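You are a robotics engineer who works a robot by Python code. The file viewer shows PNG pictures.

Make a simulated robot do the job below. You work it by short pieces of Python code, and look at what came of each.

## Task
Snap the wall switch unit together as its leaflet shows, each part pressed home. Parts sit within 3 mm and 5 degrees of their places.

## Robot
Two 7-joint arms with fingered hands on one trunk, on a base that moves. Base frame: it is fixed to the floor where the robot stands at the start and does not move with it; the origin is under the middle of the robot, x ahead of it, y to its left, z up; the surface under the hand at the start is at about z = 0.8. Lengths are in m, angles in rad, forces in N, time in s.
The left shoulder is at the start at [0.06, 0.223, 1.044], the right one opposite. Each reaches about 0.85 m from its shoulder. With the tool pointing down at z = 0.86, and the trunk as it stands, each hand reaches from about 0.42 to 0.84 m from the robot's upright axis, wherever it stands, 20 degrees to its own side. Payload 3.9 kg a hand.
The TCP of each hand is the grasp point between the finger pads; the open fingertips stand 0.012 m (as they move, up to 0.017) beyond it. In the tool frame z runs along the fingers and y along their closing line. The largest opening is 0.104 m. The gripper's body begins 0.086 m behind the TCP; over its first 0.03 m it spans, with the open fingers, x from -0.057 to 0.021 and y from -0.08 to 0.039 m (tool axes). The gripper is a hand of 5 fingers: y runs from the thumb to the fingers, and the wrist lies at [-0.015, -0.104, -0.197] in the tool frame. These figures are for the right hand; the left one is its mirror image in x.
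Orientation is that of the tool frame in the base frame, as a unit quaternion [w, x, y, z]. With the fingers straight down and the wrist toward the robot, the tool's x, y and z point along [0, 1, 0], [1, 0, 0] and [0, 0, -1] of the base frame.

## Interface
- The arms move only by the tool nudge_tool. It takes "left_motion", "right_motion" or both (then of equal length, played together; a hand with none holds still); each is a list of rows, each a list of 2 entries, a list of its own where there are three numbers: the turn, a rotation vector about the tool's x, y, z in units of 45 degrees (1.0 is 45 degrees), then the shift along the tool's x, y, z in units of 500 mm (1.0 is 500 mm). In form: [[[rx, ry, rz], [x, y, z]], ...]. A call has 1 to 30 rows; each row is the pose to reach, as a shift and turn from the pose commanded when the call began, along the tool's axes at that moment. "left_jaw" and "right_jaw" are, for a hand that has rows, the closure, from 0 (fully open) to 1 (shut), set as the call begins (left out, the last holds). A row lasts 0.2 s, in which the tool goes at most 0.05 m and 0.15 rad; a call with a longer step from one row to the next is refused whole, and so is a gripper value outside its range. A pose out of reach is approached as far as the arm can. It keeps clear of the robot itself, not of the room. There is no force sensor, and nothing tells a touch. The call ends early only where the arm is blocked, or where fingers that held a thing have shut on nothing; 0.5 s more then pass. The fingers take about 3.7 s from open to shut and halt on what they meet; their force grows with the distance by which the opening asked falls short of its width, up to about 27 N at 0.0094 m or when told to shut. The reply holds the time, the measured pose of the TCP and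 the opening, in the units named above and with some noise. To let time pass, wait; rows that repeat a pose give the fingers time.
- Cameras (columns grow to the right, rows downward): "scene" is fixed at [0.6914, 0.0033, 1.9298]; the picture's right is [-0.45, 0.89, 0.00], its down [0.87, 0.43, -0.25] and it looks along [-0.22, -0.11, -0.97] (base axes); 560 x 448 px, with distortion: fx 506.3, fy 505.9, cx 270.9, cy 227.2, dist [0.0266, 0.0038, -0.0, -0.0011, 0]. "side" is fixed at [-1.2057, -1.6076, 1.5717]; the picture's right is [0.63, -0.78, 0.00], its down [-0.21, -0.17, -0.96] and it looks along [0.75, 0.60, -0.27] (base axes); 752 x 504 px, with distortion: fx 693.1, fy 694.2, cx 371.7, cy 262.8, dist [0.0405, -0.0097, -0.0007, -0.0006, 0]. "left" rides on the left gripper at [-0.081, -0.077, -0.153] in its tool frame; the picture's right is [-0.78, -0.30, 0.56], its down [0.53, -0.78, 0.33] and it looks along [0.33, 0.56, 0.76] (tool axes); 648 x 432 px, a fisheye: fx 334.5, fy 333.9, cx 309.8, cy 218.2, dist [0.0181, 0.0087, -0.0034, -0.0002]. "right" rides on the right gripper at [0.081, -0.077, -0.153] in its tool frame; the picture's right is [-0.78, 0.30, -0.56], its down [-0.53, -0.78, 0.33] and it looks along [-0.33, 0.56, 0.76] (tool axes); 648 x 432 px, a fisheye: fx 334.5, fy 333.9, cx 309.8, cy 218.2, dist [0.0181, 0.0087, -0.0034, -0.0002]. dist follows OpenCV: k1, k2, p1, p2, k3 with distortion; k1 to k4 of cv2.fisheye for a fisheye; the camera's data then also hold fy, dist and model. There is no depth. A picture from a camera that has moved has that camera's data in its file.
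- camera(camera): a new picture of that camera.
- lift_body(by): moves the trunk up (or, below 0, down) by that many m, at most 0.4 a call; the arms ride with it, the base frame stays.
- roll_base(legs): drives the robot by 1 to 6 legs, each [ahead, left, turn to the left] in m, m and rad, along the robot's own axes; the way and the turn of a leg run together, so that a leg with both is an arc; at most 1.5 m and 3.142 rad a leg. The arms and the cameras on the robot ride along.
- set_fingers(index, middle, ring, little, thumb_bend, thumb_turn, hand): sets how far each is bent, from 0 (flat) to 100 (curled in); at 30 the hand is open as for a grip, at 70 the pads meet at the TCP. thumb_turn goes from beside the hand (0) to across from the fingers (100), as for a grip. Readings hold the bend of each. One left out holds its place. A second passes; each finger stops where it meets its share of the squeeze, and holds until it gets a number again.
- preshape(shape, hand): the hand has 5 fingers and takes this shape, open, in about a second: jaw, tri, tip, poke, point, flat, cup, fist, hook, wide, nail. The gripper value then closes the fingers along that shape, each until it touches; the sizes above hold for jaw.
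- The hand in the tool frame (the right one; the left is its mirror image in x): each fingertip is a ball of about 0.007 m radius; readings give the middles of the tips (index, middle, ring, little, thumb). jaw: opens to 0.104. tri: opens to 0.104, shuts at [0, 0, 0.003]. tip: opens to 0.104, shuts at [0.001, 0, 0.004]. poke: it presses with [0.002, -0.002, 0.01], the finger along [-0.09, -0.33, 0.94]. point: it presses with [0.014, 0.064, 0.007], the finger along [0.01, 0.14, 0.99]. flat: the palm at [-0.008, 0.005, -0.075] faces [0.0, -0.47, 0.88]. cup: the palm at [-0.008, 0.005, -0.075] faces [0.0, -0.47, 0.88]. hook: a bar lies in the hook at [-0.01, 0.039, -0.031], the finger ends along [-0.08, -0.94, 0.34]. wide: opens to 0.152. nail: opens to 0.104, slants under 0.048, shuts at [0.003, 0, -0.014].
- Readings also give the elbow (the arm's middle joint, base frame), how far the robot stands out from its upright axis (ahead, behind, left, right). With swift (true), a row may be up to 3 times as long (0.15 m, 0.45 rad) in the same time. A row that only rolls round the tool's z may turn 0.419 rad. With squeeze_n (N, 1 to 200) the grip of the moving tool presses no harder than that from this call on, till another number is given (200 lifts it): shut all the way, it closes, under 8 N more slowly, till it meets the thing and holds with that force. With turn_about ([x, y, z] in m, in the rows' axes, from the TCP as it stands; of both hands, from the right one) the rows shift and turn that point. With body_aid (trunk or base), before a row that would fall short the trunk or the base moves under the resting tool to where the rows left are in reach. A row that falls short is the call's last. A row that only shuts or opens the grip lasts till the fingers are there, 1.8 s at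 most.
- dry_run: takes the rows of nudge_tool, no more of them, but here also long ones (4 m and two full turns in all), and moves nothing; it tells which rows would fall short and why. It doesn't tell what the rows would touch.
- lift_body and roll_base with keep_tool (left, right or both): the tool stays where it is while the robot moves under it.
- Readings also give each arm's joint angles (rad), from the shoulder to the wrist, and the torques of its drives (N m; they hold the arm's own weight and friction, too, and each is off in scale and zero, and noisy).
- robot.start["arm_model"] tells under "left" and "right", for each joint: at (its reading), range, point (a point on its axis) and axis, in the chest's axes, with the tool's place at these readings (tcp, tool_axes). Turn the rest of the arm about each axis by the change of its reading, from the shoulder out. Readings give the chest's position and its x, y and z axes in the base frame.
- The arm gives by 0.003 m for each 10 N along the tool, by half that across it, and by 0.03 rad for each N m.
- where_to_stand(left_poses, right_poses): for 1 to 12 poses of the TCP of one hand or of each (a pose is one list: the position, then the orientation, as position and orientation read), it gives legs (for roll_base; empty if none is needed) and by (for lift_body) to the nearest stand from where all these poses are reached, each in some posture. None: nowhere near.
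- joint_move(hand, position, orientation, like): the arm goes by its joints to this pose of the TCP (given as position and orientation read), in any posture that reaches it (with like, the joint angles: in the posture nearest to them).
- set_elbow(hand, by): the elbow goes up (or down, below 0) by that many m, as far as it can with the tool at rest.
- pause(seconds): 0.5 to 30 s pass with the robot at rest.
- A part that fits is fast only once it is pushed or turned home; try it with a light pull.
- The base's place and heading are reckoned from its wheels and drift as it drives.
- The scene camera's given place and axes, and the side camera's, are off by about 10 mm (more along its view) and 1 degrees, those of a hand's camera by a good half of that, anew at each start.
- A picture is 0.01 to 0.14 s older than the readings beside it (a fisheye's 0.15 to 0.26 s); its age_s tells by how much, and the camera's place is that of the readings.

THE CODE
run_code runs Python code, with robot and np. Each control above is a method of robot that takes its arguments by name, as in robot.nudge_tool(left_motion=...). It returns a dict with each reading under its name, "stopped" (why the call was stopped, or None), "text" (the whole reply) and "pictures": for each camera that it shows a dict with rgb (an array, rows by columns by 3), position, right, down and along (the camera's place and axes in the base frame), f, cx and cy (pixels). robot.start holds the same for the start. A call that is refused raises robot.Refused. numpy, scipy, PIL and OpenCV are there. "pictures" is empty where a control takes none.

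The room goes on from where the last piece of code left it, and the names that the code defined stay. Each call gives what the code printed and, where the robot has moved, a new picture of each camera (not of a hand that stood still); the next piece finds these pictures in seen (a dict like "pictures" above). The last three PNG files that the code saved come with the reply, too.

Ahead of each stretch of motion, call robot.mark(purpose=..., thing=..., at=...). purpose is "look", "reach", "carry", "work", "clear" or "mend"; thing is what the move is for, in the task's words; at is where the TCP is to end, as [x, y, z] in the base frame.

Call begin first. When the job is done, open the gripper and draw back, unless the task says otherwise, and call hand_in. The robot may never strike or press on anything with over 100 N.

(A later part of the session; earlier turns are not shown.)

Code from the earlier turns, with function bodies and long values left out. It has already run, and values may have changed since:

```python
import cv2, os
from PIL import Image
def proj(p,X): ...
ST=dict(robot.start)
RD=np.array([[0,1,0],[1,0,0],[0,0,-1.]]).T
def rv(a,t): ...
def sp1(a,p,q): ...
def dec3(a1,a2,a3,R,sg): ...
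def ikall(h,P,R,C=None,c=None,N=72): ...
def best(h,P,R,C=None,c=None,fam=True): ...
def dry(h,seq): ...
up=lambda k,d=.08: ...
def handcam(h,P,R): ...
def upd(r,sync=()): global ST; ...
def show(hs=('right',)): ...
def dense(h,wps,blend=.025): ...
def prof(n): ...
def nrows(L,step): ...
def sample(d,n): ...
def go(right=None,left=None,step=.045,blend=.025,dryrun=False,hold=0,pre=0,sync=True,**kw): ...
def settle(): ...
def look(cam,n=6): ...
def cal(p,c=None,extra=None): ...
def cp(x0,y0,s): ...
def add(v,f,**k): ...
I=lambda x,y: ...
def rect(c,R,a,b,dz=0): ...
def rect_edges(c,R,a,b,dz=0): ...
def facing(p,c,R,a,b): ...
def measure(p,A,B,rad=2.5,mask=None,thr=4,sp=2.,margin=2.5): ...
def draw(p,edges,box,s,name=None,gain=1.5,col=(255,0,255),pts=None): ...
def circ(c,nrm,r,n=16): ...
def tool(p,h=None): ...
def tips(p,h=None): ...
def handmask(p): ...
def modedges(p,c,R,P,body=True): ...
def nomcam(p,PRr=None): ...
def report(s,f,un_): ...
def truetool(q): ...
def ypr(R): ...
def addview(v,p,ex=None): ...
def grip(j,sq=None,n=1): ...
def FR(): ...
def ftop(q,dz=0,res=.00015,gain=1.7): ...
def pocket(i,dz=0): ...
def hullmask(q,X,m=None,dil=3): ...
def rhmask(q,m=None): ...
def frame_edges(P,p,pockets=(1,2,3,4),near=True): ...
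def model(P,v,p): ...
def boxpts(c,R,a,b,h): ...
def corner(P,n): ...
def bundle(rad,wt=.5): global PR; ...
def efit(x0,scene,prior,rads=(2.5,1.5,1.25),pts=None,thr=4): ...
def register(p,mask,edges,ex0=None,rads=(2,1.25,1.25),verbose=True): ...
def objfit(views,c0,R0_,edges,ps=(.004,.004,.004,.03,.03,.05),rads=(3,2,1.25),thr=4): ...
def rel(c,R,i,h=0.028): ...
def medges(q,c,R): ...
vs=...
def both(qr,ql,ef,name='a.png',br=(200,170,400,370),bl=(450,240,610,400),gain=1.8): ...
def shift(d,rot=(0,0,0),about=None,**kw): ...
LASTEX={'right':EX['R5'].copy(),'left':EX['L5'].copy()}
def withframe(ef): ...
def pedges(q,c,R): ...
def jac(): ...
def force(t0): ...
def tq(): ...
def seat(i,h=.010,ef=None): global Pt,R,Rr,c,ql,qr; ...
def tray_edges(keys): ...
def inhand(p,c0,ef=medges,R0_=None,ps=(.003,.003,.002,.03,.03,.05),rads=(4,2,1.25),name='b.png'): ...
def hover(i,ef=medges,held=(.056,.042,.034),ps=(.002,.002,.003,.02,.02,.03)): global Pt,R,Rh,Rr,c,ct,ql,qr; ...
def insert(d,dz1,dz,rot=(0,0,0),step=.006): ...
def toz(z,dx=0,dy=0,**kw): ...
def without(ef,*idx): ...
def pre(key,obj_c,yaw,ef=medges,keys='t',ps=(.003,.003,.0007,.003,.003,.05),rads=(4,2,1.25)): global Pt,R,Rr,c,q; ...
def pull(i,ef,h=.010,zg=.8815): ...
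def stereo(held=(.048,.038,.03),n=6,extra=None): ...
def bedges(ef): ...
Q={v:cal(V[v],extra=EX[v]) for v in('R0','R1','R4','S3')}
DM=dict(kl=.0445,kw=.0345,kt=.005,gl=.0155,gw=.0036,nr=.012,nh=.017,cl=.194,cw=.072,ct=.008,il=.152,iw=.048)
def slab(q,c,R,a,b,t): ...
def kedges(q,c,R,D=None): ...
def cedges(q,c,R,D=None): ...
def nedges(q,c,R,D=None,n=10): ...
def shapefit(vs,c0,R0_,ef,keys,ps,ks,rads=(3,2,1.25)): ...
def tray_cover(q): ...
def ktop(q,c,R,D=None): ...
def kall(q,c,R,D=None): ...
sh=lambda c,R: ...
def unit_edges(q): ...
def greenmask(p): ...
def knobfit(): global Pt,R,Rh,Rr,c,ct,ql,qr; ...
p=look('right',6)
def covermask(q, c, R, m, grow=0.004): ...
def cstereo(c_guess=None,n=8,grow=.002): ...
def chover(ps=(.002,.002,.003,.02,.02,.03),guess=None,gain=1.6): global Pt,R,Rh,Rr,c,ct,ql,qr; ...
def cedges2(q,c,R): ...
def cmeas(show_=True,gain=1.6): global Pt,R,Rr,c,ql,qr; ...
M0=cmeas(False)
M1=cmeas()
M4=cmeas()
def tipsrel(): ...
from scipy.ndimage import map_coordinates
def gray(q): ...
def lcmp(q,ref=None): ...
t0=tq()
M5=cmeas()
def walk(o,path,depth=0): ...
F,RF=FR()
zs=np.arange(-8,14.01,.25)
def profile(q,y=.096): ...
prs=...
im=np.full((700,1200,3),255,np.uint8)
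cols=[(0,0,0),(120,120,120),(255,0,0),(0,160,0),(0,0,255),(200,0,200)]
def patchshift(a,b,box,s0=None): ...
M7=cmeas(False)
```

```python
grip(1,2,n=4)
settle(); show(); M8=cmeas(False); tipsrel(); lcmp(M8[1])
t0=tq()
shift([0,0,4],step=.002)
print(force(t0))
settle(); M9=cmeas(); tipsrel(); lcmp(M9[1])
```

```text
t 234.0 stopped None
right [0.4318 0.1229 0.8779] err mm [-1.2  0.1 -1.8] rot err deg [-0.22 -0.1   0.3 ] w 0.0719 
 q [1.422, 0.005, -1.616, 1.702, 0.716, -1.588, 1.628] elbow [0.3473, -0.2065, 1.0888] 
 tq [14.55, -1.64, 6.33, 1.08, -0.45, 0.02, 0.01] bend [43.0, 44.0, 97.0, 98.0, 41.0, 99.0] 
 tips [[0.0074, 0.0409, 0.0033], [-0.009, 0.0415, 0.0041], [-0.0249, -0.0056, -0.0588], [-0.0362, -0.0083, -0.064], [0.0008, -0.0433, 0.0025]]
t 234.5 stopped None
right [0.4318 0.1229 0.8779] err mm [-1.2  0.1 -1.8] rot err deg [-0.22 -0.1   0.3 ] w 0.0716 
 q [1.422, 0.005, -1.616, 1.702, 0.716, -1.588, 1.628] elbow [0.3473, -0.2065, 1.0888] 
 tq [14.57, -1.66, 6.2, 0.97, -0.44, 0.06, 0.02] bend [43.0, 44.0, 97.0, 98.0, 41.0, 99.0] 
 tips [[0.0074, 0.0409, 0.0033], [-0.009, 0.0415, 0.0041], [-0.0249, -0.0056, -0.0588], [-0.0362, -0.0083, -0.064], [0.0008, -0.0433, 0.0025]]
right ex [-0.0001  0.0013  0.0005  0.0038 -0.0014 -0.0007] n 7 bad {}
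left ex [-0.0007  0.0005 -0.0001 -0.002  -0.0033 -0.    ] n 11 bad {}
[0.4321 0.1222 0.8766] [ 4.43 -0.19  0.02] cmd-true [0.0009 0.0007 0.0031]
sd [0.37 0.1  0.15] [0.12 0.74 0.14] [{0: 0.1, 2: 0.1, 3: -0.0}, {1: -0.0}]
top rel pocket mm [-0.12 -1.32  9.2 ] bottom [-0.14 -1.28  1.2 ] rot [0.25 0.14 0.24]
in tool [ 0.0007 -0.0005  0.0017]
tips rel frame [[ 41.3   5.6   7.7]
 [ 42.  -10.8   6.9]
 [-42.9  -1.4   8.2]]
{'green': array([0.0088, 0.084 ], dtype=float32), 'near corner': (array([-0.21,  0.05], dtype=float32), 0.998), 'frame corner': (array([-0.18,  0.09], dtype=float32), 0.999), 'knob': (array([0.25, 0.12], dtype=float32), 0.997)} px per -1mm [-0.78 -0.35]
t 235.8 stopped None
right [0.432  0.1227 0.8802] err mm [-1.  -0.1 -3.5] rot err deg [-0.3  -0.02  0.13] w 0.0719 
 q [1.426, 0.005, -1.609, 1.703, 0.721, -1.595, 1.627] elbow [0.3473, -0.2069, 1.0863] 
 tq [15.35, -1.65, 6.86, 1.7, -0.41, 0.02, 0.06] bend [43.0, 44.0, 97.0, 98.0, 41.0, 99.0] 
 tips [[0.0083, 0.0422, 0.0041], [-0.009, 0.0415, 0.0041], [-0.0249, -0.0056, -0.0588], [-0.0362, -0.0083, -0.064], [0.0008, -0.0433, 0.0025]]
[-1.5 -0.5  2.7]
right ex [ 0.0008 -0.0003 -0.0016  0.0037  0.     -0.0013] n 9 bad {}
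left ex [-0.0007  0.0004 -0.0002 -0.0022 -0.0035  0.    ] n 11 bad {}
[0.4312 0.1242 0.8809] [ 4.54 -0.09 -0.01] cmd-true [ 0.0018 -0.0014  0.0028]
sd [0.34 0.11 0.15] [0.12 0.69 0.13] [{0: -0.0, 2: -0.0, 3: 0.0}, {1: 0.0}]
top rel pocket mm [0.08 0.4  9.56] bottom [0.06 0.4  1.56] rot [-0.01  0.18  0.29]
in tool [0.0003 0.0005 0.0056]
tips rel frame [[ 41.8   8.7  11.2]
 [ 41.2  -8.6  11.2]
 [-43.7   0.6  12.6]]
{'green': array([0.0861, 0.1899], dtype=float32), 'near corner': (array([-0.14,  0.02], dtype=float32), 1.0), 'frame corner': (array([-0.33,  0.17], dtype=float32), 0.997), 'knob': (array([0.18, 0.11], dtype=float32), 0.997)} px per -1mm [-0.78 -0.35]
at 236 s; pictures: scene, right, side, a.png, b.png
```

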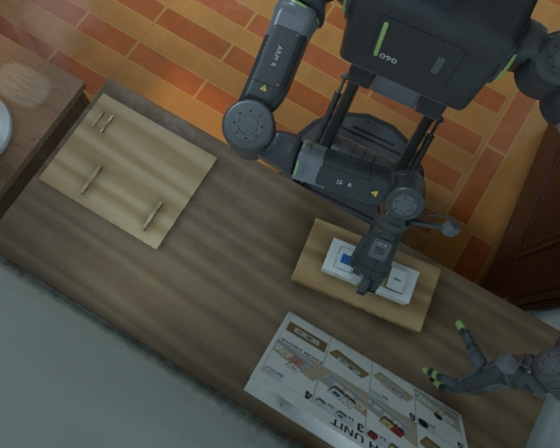

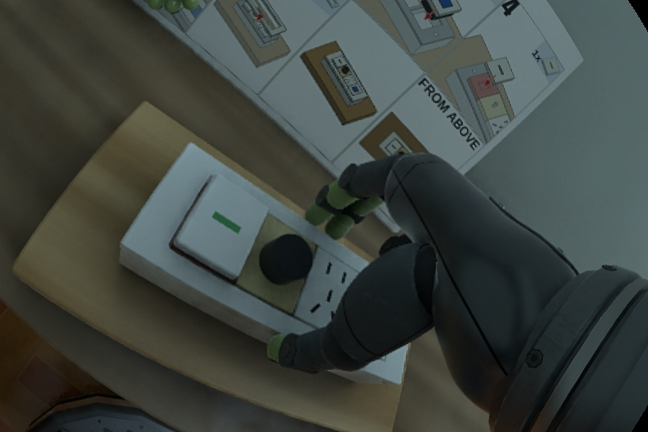

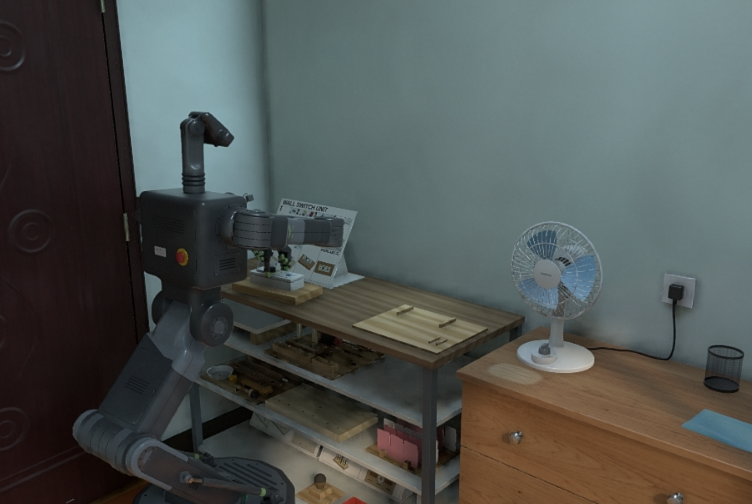

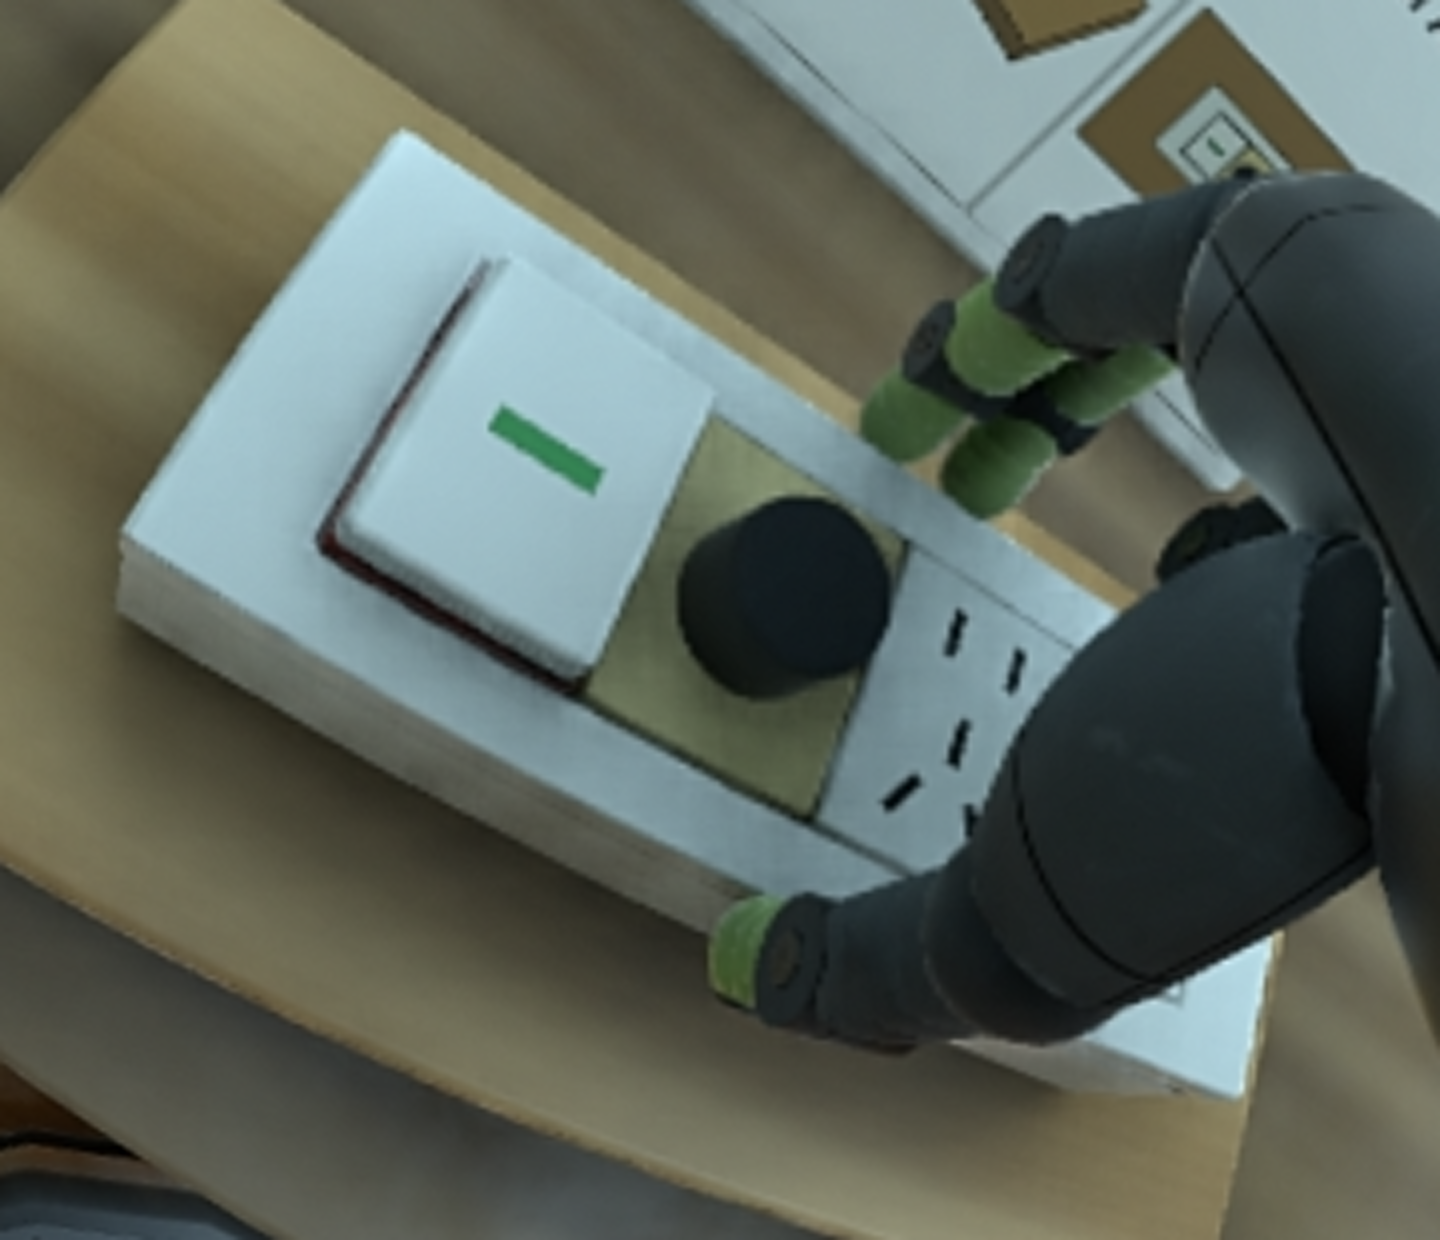

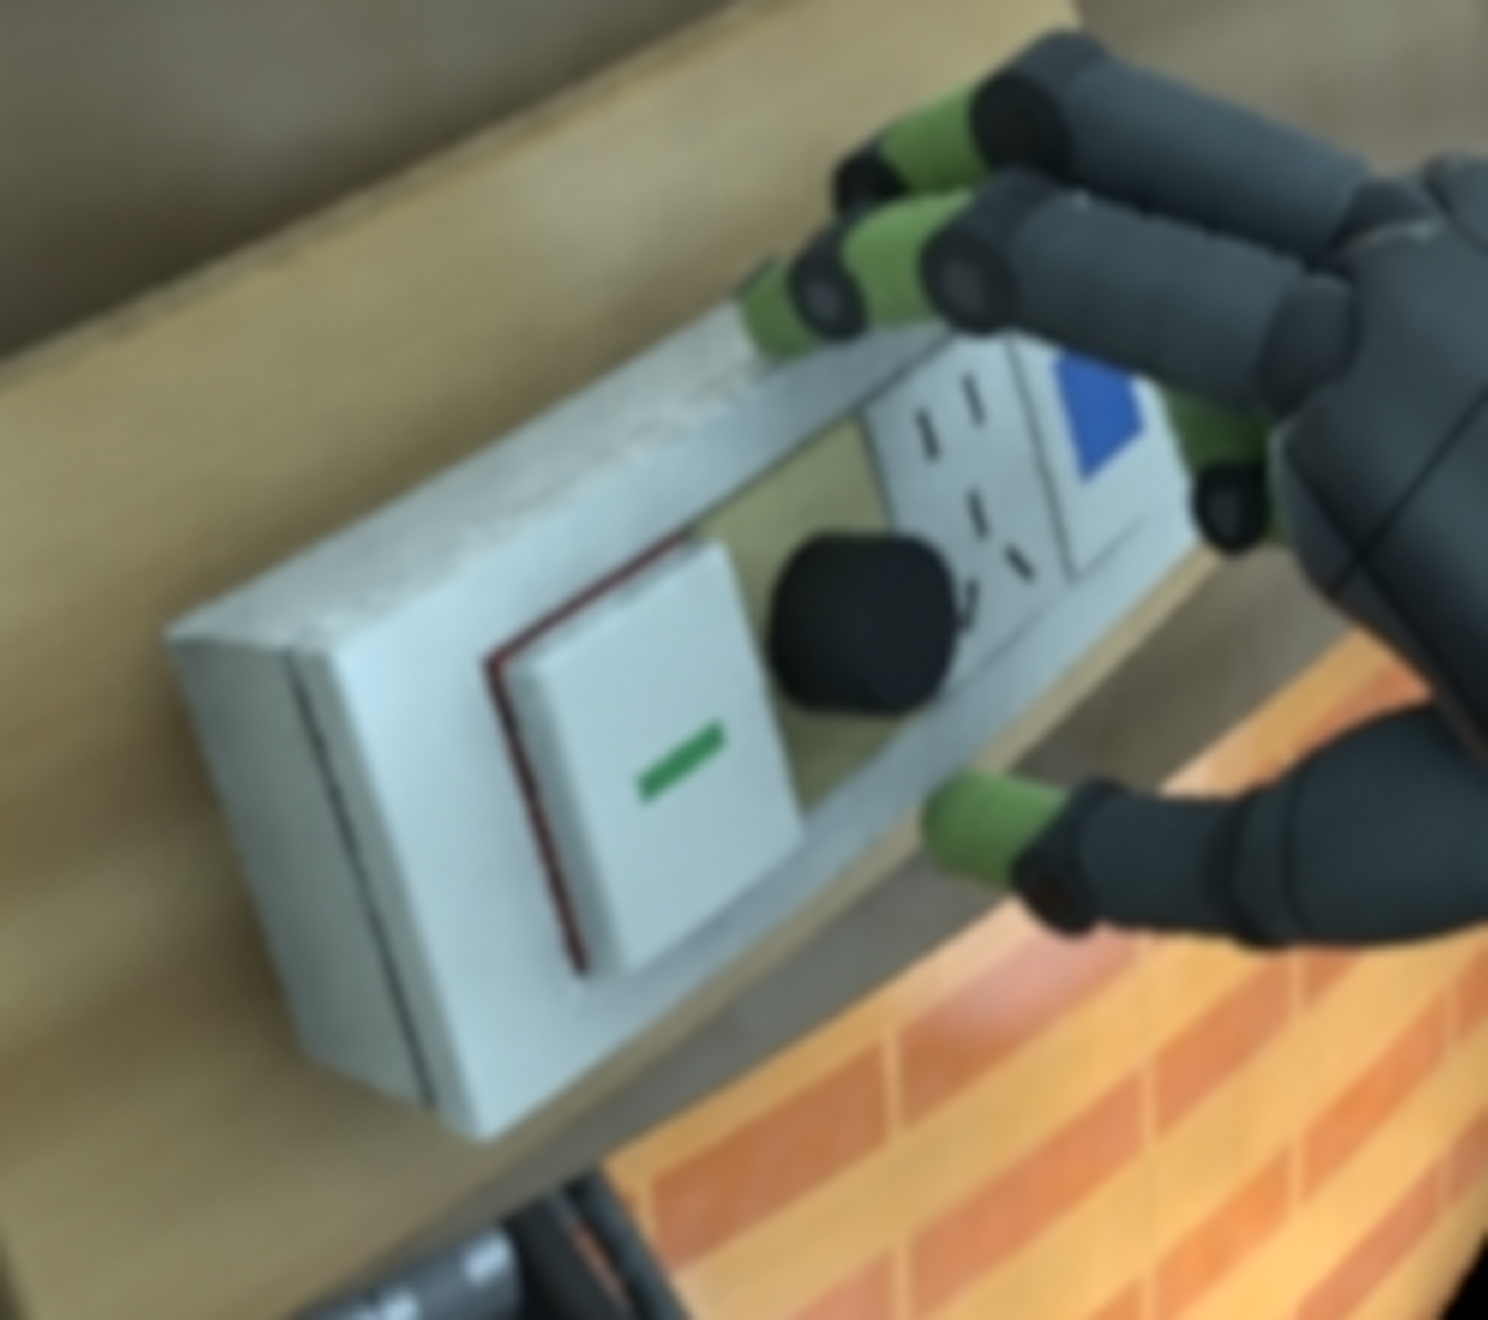

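```python
base=np.mean([[14.46,-0.38,6.26,0.65,-0.6,0.05,-0.02],[14.63,-0.94,6.22,0.55,-0.61,0.0,0.04],[14.82,-0.4,6.41,0.63,-0.61,-0.02,0.05],[15.28,-1.35,6.53,0.37,-0.55,-0.02,0.01]],0)
w=1/np.array([.5,.5,.25,.25,.07,.07,.04])
for n,t in {'free down':[14.46,-0.38,6.26,0.65,-0.6,0.05,-0.02],'free up':[15.28,-1.35,6.53,0.37,-0.55,-0.02,0.01],'closed':[14.57,-1.66,6.2,0.97,-0.44,0.06,0.02],'pulled':[15.35,-1.65,6.86,1.7,-0.41,0.02,0.06],'now':ST['right_joint torques']}.items():
    print(n,t,np.linalg.lstsq(jac().T*w[:,None],(np.array(t)-base)*w,rcond=None)[0].round(1))
ims=[]
for M in(M1,M8,M9):
    a=np.asarray(M[0]['rgb'],float)[180:380,255:365]; b=np.asarray(M[1]['rgb'],float)[235:360,505:590]
    a=cv2.resize(a,None,fx=4.5,fy=4.5,interpolation=cv2.INTER_CUBIC); b=cv2.resize(b,(a.shape[1],int(125*a.shape[1]/85)),interpolation=cv2.INTER_CUBIC)
    ims.append(np.vstack([a,b]))
Image.fromarray(np.clip(np.hstack(ims)*1.7,0,255).astype(np.uint8)).save('c.png')
```

```text
free down [14.46, -0.38, 6.26, 0.65, -0.6, 0.05, -0.02] [ 0.1  0.1 -0.4]
free up [15.28, -1.35, 6.53, 0.37, -0.55, -0.02, 0.01] [-0.3 -0.1  0.5]
closed [14.57, -1.66, 6.2, 0.97, -0.44, 0.06, 0.02] [-1.   0.2  0.1]
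pulled [15.35, -1.65, 6.86, 1.7, -0.41, 0.02, 0.06] [-2.5 -0.3  2.7]
now [14.83, -1.42, 6.52, 1.46, -0.42, 0.1, 0.0] [-1.8  0.1  1.3]
at 236 s; pictures: c.png
```

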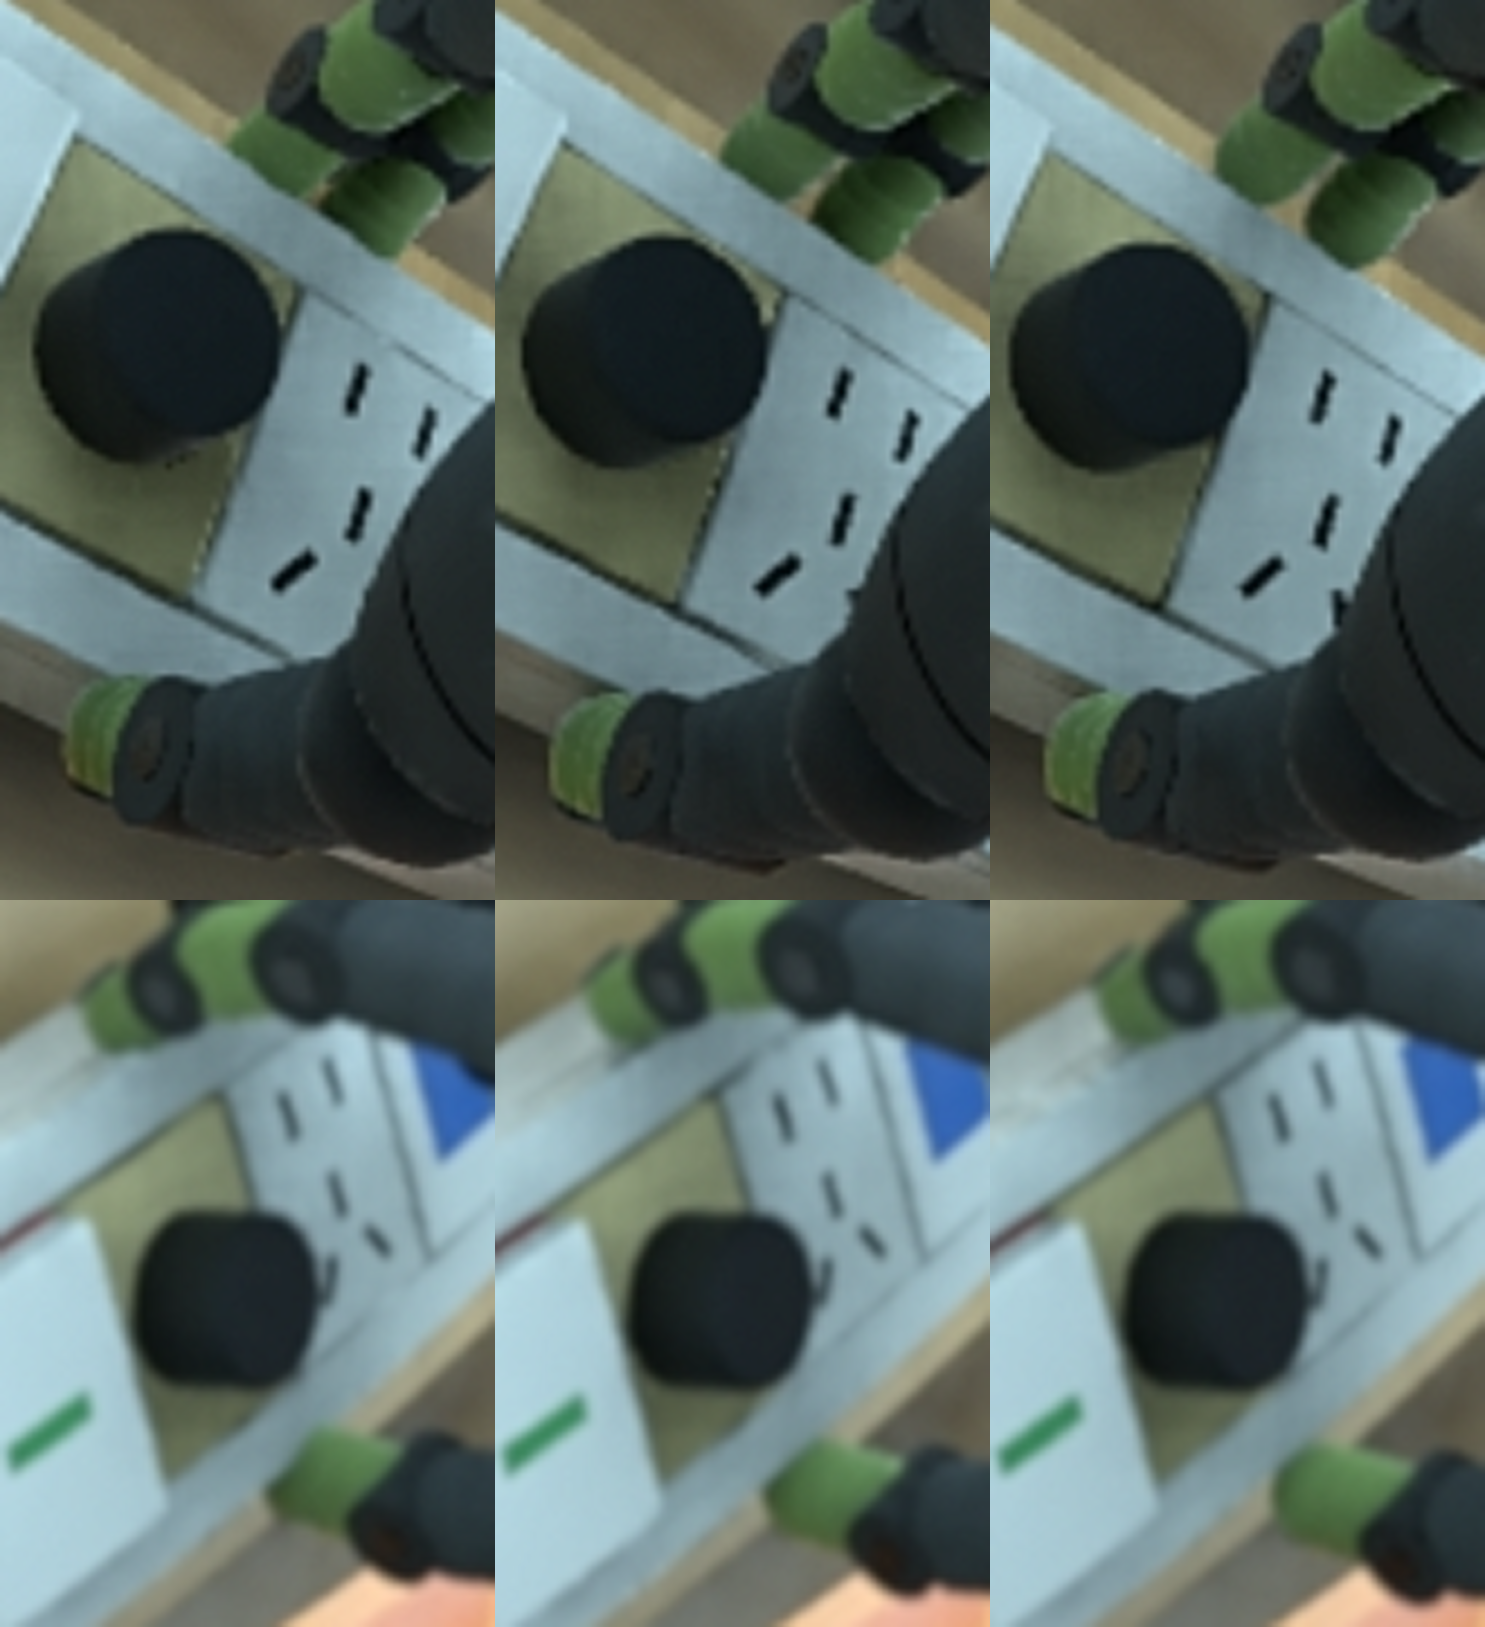

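```python
qq=cal(p); Pq,Rq=truetool(qq)
cq,Rcq=objfit([(qq,handmask(p))],Pq+Rq@np.array([-.0002,.0003,.0009]),Rq@RD.T,cedges,ps=(.003,.003,.002,.03,.03,.05),rads=(4,2,1.25))
def prof2(q,c,R,pts,zs):
    g=gray(q); out=[]
    for z in zs:
        uv=np.array([proj(q,c+R@np.array([x,y,z/1000])) for x,y in pts]); out.append(map_coordinates(g,[uv[:,1],uv[:,0]],order=3).mean())
    return np.array(out)
def profc(q,c,R,pts,zs):
    a=np.asarray(q['rgb'],float); g=a[...,2]-a[...,0]+80; out=[]
    for z in zs:
        uv=np.array([proj(q,c+R@np.array([x,y,z/1000])) for x,y in pts]); out.append(map_coordinates(g,[uv[:,1],uv[:,0]],order=3).mean())
    return np.array(out)
z2=np.arange(-16,6.01,.2)
inner=[(DM['iw']/2,y) for y in np.linspace(.02,.07,80)]
near=[(-DM['cw']/2,y) for y in np.linspace(.02,.09,80)]
prs={'inner far wall':prof2(qq,cq,Rcq,inner,z2),'inner far wall b-r':profc(qq,cq,Rcq,inner,z2),'near wall':prof2(qq,cq,Rcq,near,z2),'near b-r':profc(qq,cq,Rcq,near,z2),
 'left cam rocker end':prof2(M4[1],pocket(1,.0175),RF,[(x,.018) for x in np.linspace(-.018,.018,60)],z2),
 'left cam cover end':prof2(M4[1],pocket(2.5,.0096),RF,[(x,.0974) for x in np.linspace(-.028,.028,60)],z2)}
im=np.full((700,1200,3),255,np.uint8)
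for z in range(-16,7):
    x=int((z+16)*50+40); cv2.line(im,(x,0),(x,670),(225,225,225),1); cv2.putText(im,str(z),(x-8,690),0,.5,(0,0,0))
for i,((k,v),col) in enumerate(zip(prs.items(),cols)):
    pts=np.c_[(z2+16)*50+40,670-(v-20)*5].astype(np.int32); cv2.polylines(im,[pts],False,col,2,cv2.LINE_AA); cv2.putText(im,k,(50,30+25*i),0,.7,col,2)
Image.fromarray(im).save('c.png')
draw(qq,[],(110,130,290,330),7,'a.png',1.7)
```

```text
sd [0.14 0.08 0.28] [0.24 0.34 0.12] [{0: -0.1, 2: 0.0, 3: 0.1, 5: -0.0, 8: 0.2, 9: 0.0, 15: -0.2}]
at 236 s; pictures: c.png, a.png
```

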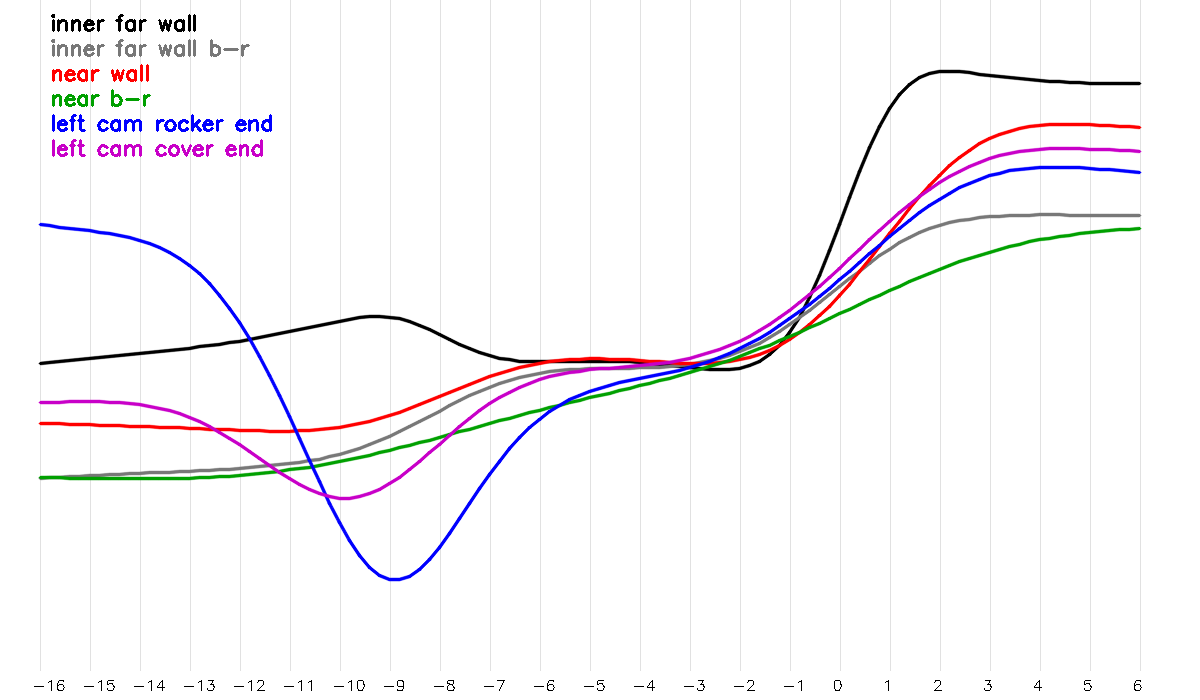

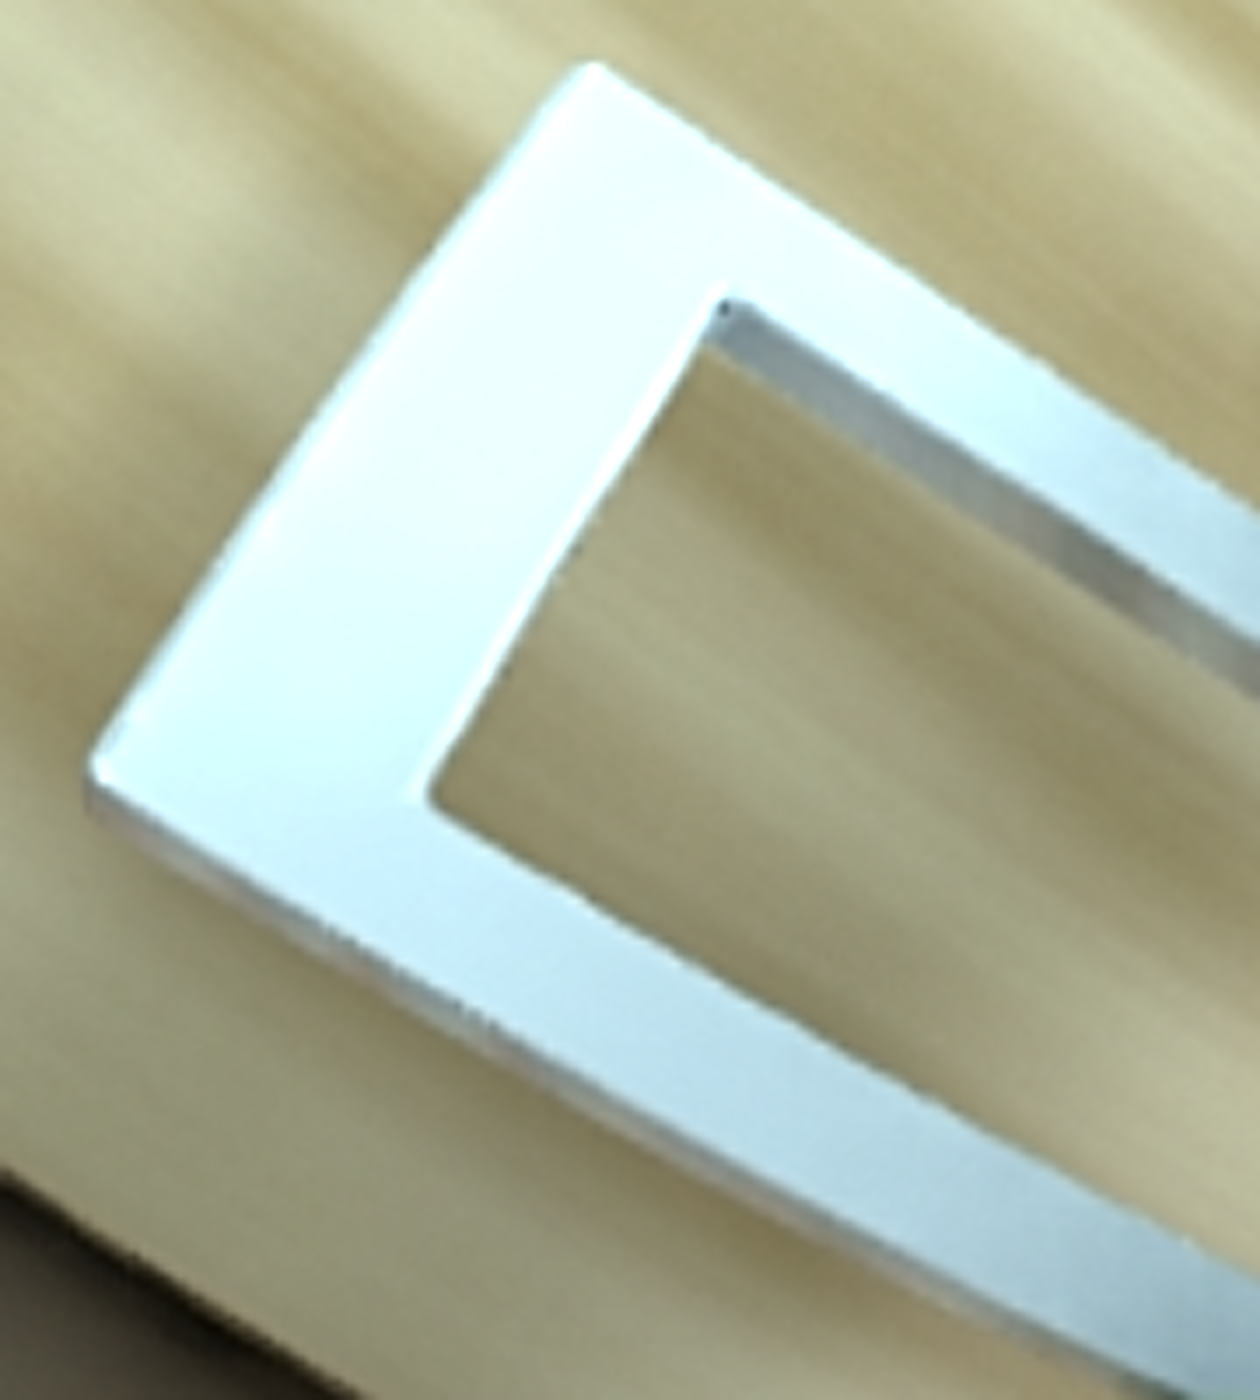

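```python
robot.mark(purpose='work',thing='cover frame',at=[float(v) for v in F+[0,0,.014]])
shift([.7,0,-4.5],step=.003)
grip(1,4,n=2)
settle(); show(); print('force',force(base)); M10=cmeas(False); tipsrel(); lcmp(M10[1])
```

```text
t 237.1 stopped None
right [0.4314 0.1231 0.8769] err mm [-2.3  0.2 -2.3] rot err deg [-0.22 -0.1   0.3 ] w 0.0708 
 q [1.419, 0.003, -1.616, 1.696, 0.714, -1.588, 1.627] elbow [0.3478, -0.2063, 1.0836] 
 tq [13.69, -1.66, 5.47, 0.55, -0.46, 0.11, 0.02] bend [44.0, 44.0, 97.0, 98.0, 42.0, 99.0] 
 tips [[0.0069, 0.0414, 0.0036], [-0.009, 0.0415, 0.0041], [-0.0249, -0.0056, -0.0588], [-0.0362, -0.0083, -0.064], [-0.0004, -0.0439, 0.0027]]
t 237.8 stopped None
right [0.4315 0.1231 0.8766] err mm [-2.2  0.2 -2.6] rot err deg [-0.22 -0.1   0.13] w 0.0679 
 q [1.419, 0.003, -1.616, 1.696, 0.712, -1.587, 1.627] elbow [0.3478, -0.2063, 1.0836] 
 tq [13.84, -1.93, 5.81, 1.09, -0.43, 0.05, 0.05] bend [44.0, 45.0, 99.0, 100.0, 43.0, 99.0] 
 tips [[0.0076, 0.0402, 0.0044], [-0.0091, 0.0402, 0.0037], [-0.0254, -0.0061, -0.0622], [-0.0353, -0.0061, -0.0671], [0.0, -0.0425, 0.0029]]
t 238.3 stopped None
right [0.4315 0.1232 0.8766] err mm [-2.2  0.3 -2.6] rot err deg [-0.22 -0.1   0.13] w 0.0678 
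 q [1.419, 0.003, -1.616, 1.696, 0.712, -1.588, 1.627] elbow [0.3478, -0.2063, 1.0836] 
 tq [13.97, -1.66, 5.79, 0.84, -0.39, 0.09, 0.0] bend [44.0, 45.0, 100.0, 100.0, 43.0, 99.0] 
 tips [[0.0076, 0.0402, 0.0044], [-0.0091, 0.0402, 0.0037], [-0.0254, -0.0061, -0.0622], [-0.0353, -0.0061, -0.0671], [0.0, -0.0425, 0.0029]]
force [-0.6  0.4 -1.3]
right ex [-0.0006 -0.0003 -0.0005  0.0008 -0.0018 -0.0029] n 2 bad {}
left ex [-0.0006  0.0005 -0.0001 -0.0022 -0.0036 -0.0002] n 11 bad {}
[0.43   0.1239 0.8762] [ 4.33 -0.   -0.11] cmd-true [ 0.0036 -0.0011  0.003 ]
sd [0.37 0.11 0.16] [0.12 0.74 0.17] [{0: -0.1, 2: -0.1, 3: 0.1}, {1: 0.1}]
top rel pocket mm [-0.48  0.17  8.53] bottom [-0.69  0.12  0.53] rot [-0.37  1.48  0.3 ]
in tool [0.0003 0.001  0.002 ]
tips rel frame [[ 38.6   7.7   6.1]
 [ 38.7  -9.    6.9]
 [-44.   -0.2   7.6]]
{'green': array([-0.1565,  0.0906], dtype=float32), 'near corner': (array([-0.01,  0.01], dtype=float32), 0.998), 'frame corner': (array([0.03, 0.09], dtype=float32), 0.999), 'knob': (array([0.19, 0.08], dtype=float32), 0.997)} px per -1mm [-0.77 -0.35]
at 238 s; pictures: scene, right, side
```

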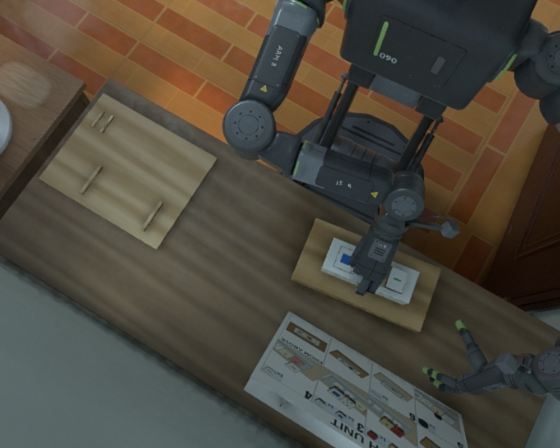

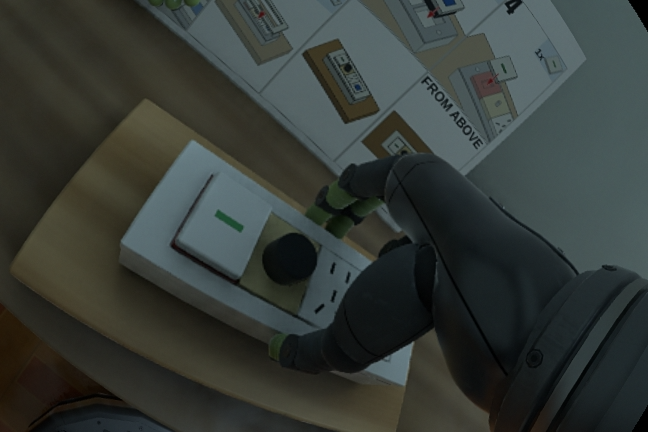

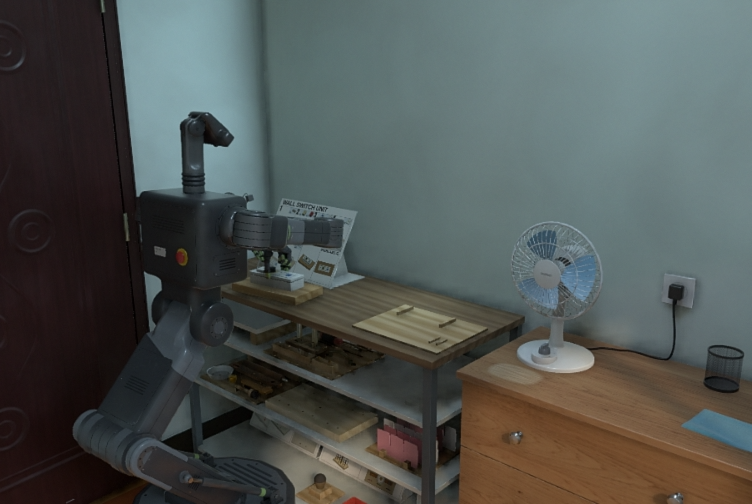

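```python
shift([0,0,3.3],step=.002)
print('force',force(base))
settle(); show(); print('force',force(base))
LASTEX['right']=np.array([-0.0005,0.0003,-0.001,0.0038,-0.0014,-0.0025])
M11=cmeas(); tipsrel(); lcmp(M11[1])
```

```text
t 239.0 stopped None
right [0.432  0.1225 0.8784] err mm [-1.7 -0.4 -4.1] rot err deg [-0.38  0.06  0.3 ] w 0.0675 
 q [1.421, 0.005, -1.613, 1.7, 0.716, -1.592, 1.625] elbow [0.3456, -0.2057, 1.0871] 
 tq [16.63, -1.94, 7.61, 0.9, -0.77, -0.01, 0.06] bend [44.0, 44.0, 100.0, 100.0, 44.0, 99.0] 
 tips [[0.0092, 0.0407, 0.0036], [-0.0091, 0.0402, 0.0037], [-0.0254, -0.0061, -0.0622], [-0.0353, -0.0061, -0.0671], [0.0017, -0.0427, 0.003]]
force [-1.1 -0.3  4.2]
t 239.5 stopped None
right [0.4321 0.1226 0.8786] err mm [-1.6 -0.3 -3.9] rot err deg [-0.38 -0.11  0.3 ] w 0.0675 
 q [1.421, 0.005, -1.613, 1.7, 0.714, -1.592, 1.627] elbow [0.3456, -0.2057, 1.0871] 
 tq [16.71, -2.26, 7.75, 1.39, -0.97, 0.09, 0.06] bend [44.0, 44.0, 100.0, 100.0, 44.0, 99.0] 
 tips [[0.0081, 0.0394, 0.0039], [-0.0091, 0.0402, 0.0037], [-0.0254, -0.0061, -0.0622], [-0.0353, -0.0061, -0.0671], [-0.0005, -0.0428, 0.0031]]
force [-1.1  0.2  5.1]
right ex [-0.0008  0.0005 -0.0008  0.0034 -0.0005 -0.0028] n 9 bad {5: -0.5}
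left ex [-0.0007  0.0005 -0.0001 -0.0021 -0.0034 -0.0002] n 11 bad {}
[0.4318 0.1243 0.8782] [ 4.54 -0.15 -0.07] cmd-true [ 0.0019 -0.0014  0.0043]
sd [0.35 0.1  0.15] [0.12 0.71 0.14] [{0: -0.0, 2: -0.0, 3: -0.0}, {1: 0.0}]
top rel pocket mm [0.12 0.49 9.69] bottom [0.06 0.48 1.69] rot [-0.07  0.37  0.28]
in tool [ 0.0004 -0.0001  0.0028]
tips rel frame [[ 39.6   8.5   8.7]
 [ 40.5  -8.7   8.9]
 [-42.5  -0.7   9.3]]
{'green': array([-0.0602,  0.2117], dtype=float32), 'near corner': (array([-0.05, -0.  ], dtype=float32), 0.998), 'frame corner': (array([-0.34,  0.16], dtype=float32), 0.995), 'knob': (array([0.26, 0.09], dtype=float32), 0.997)} px per -1mm [-0.78 -0.35]
at 239 s; pictures: scene, side, a.png, b.png
```

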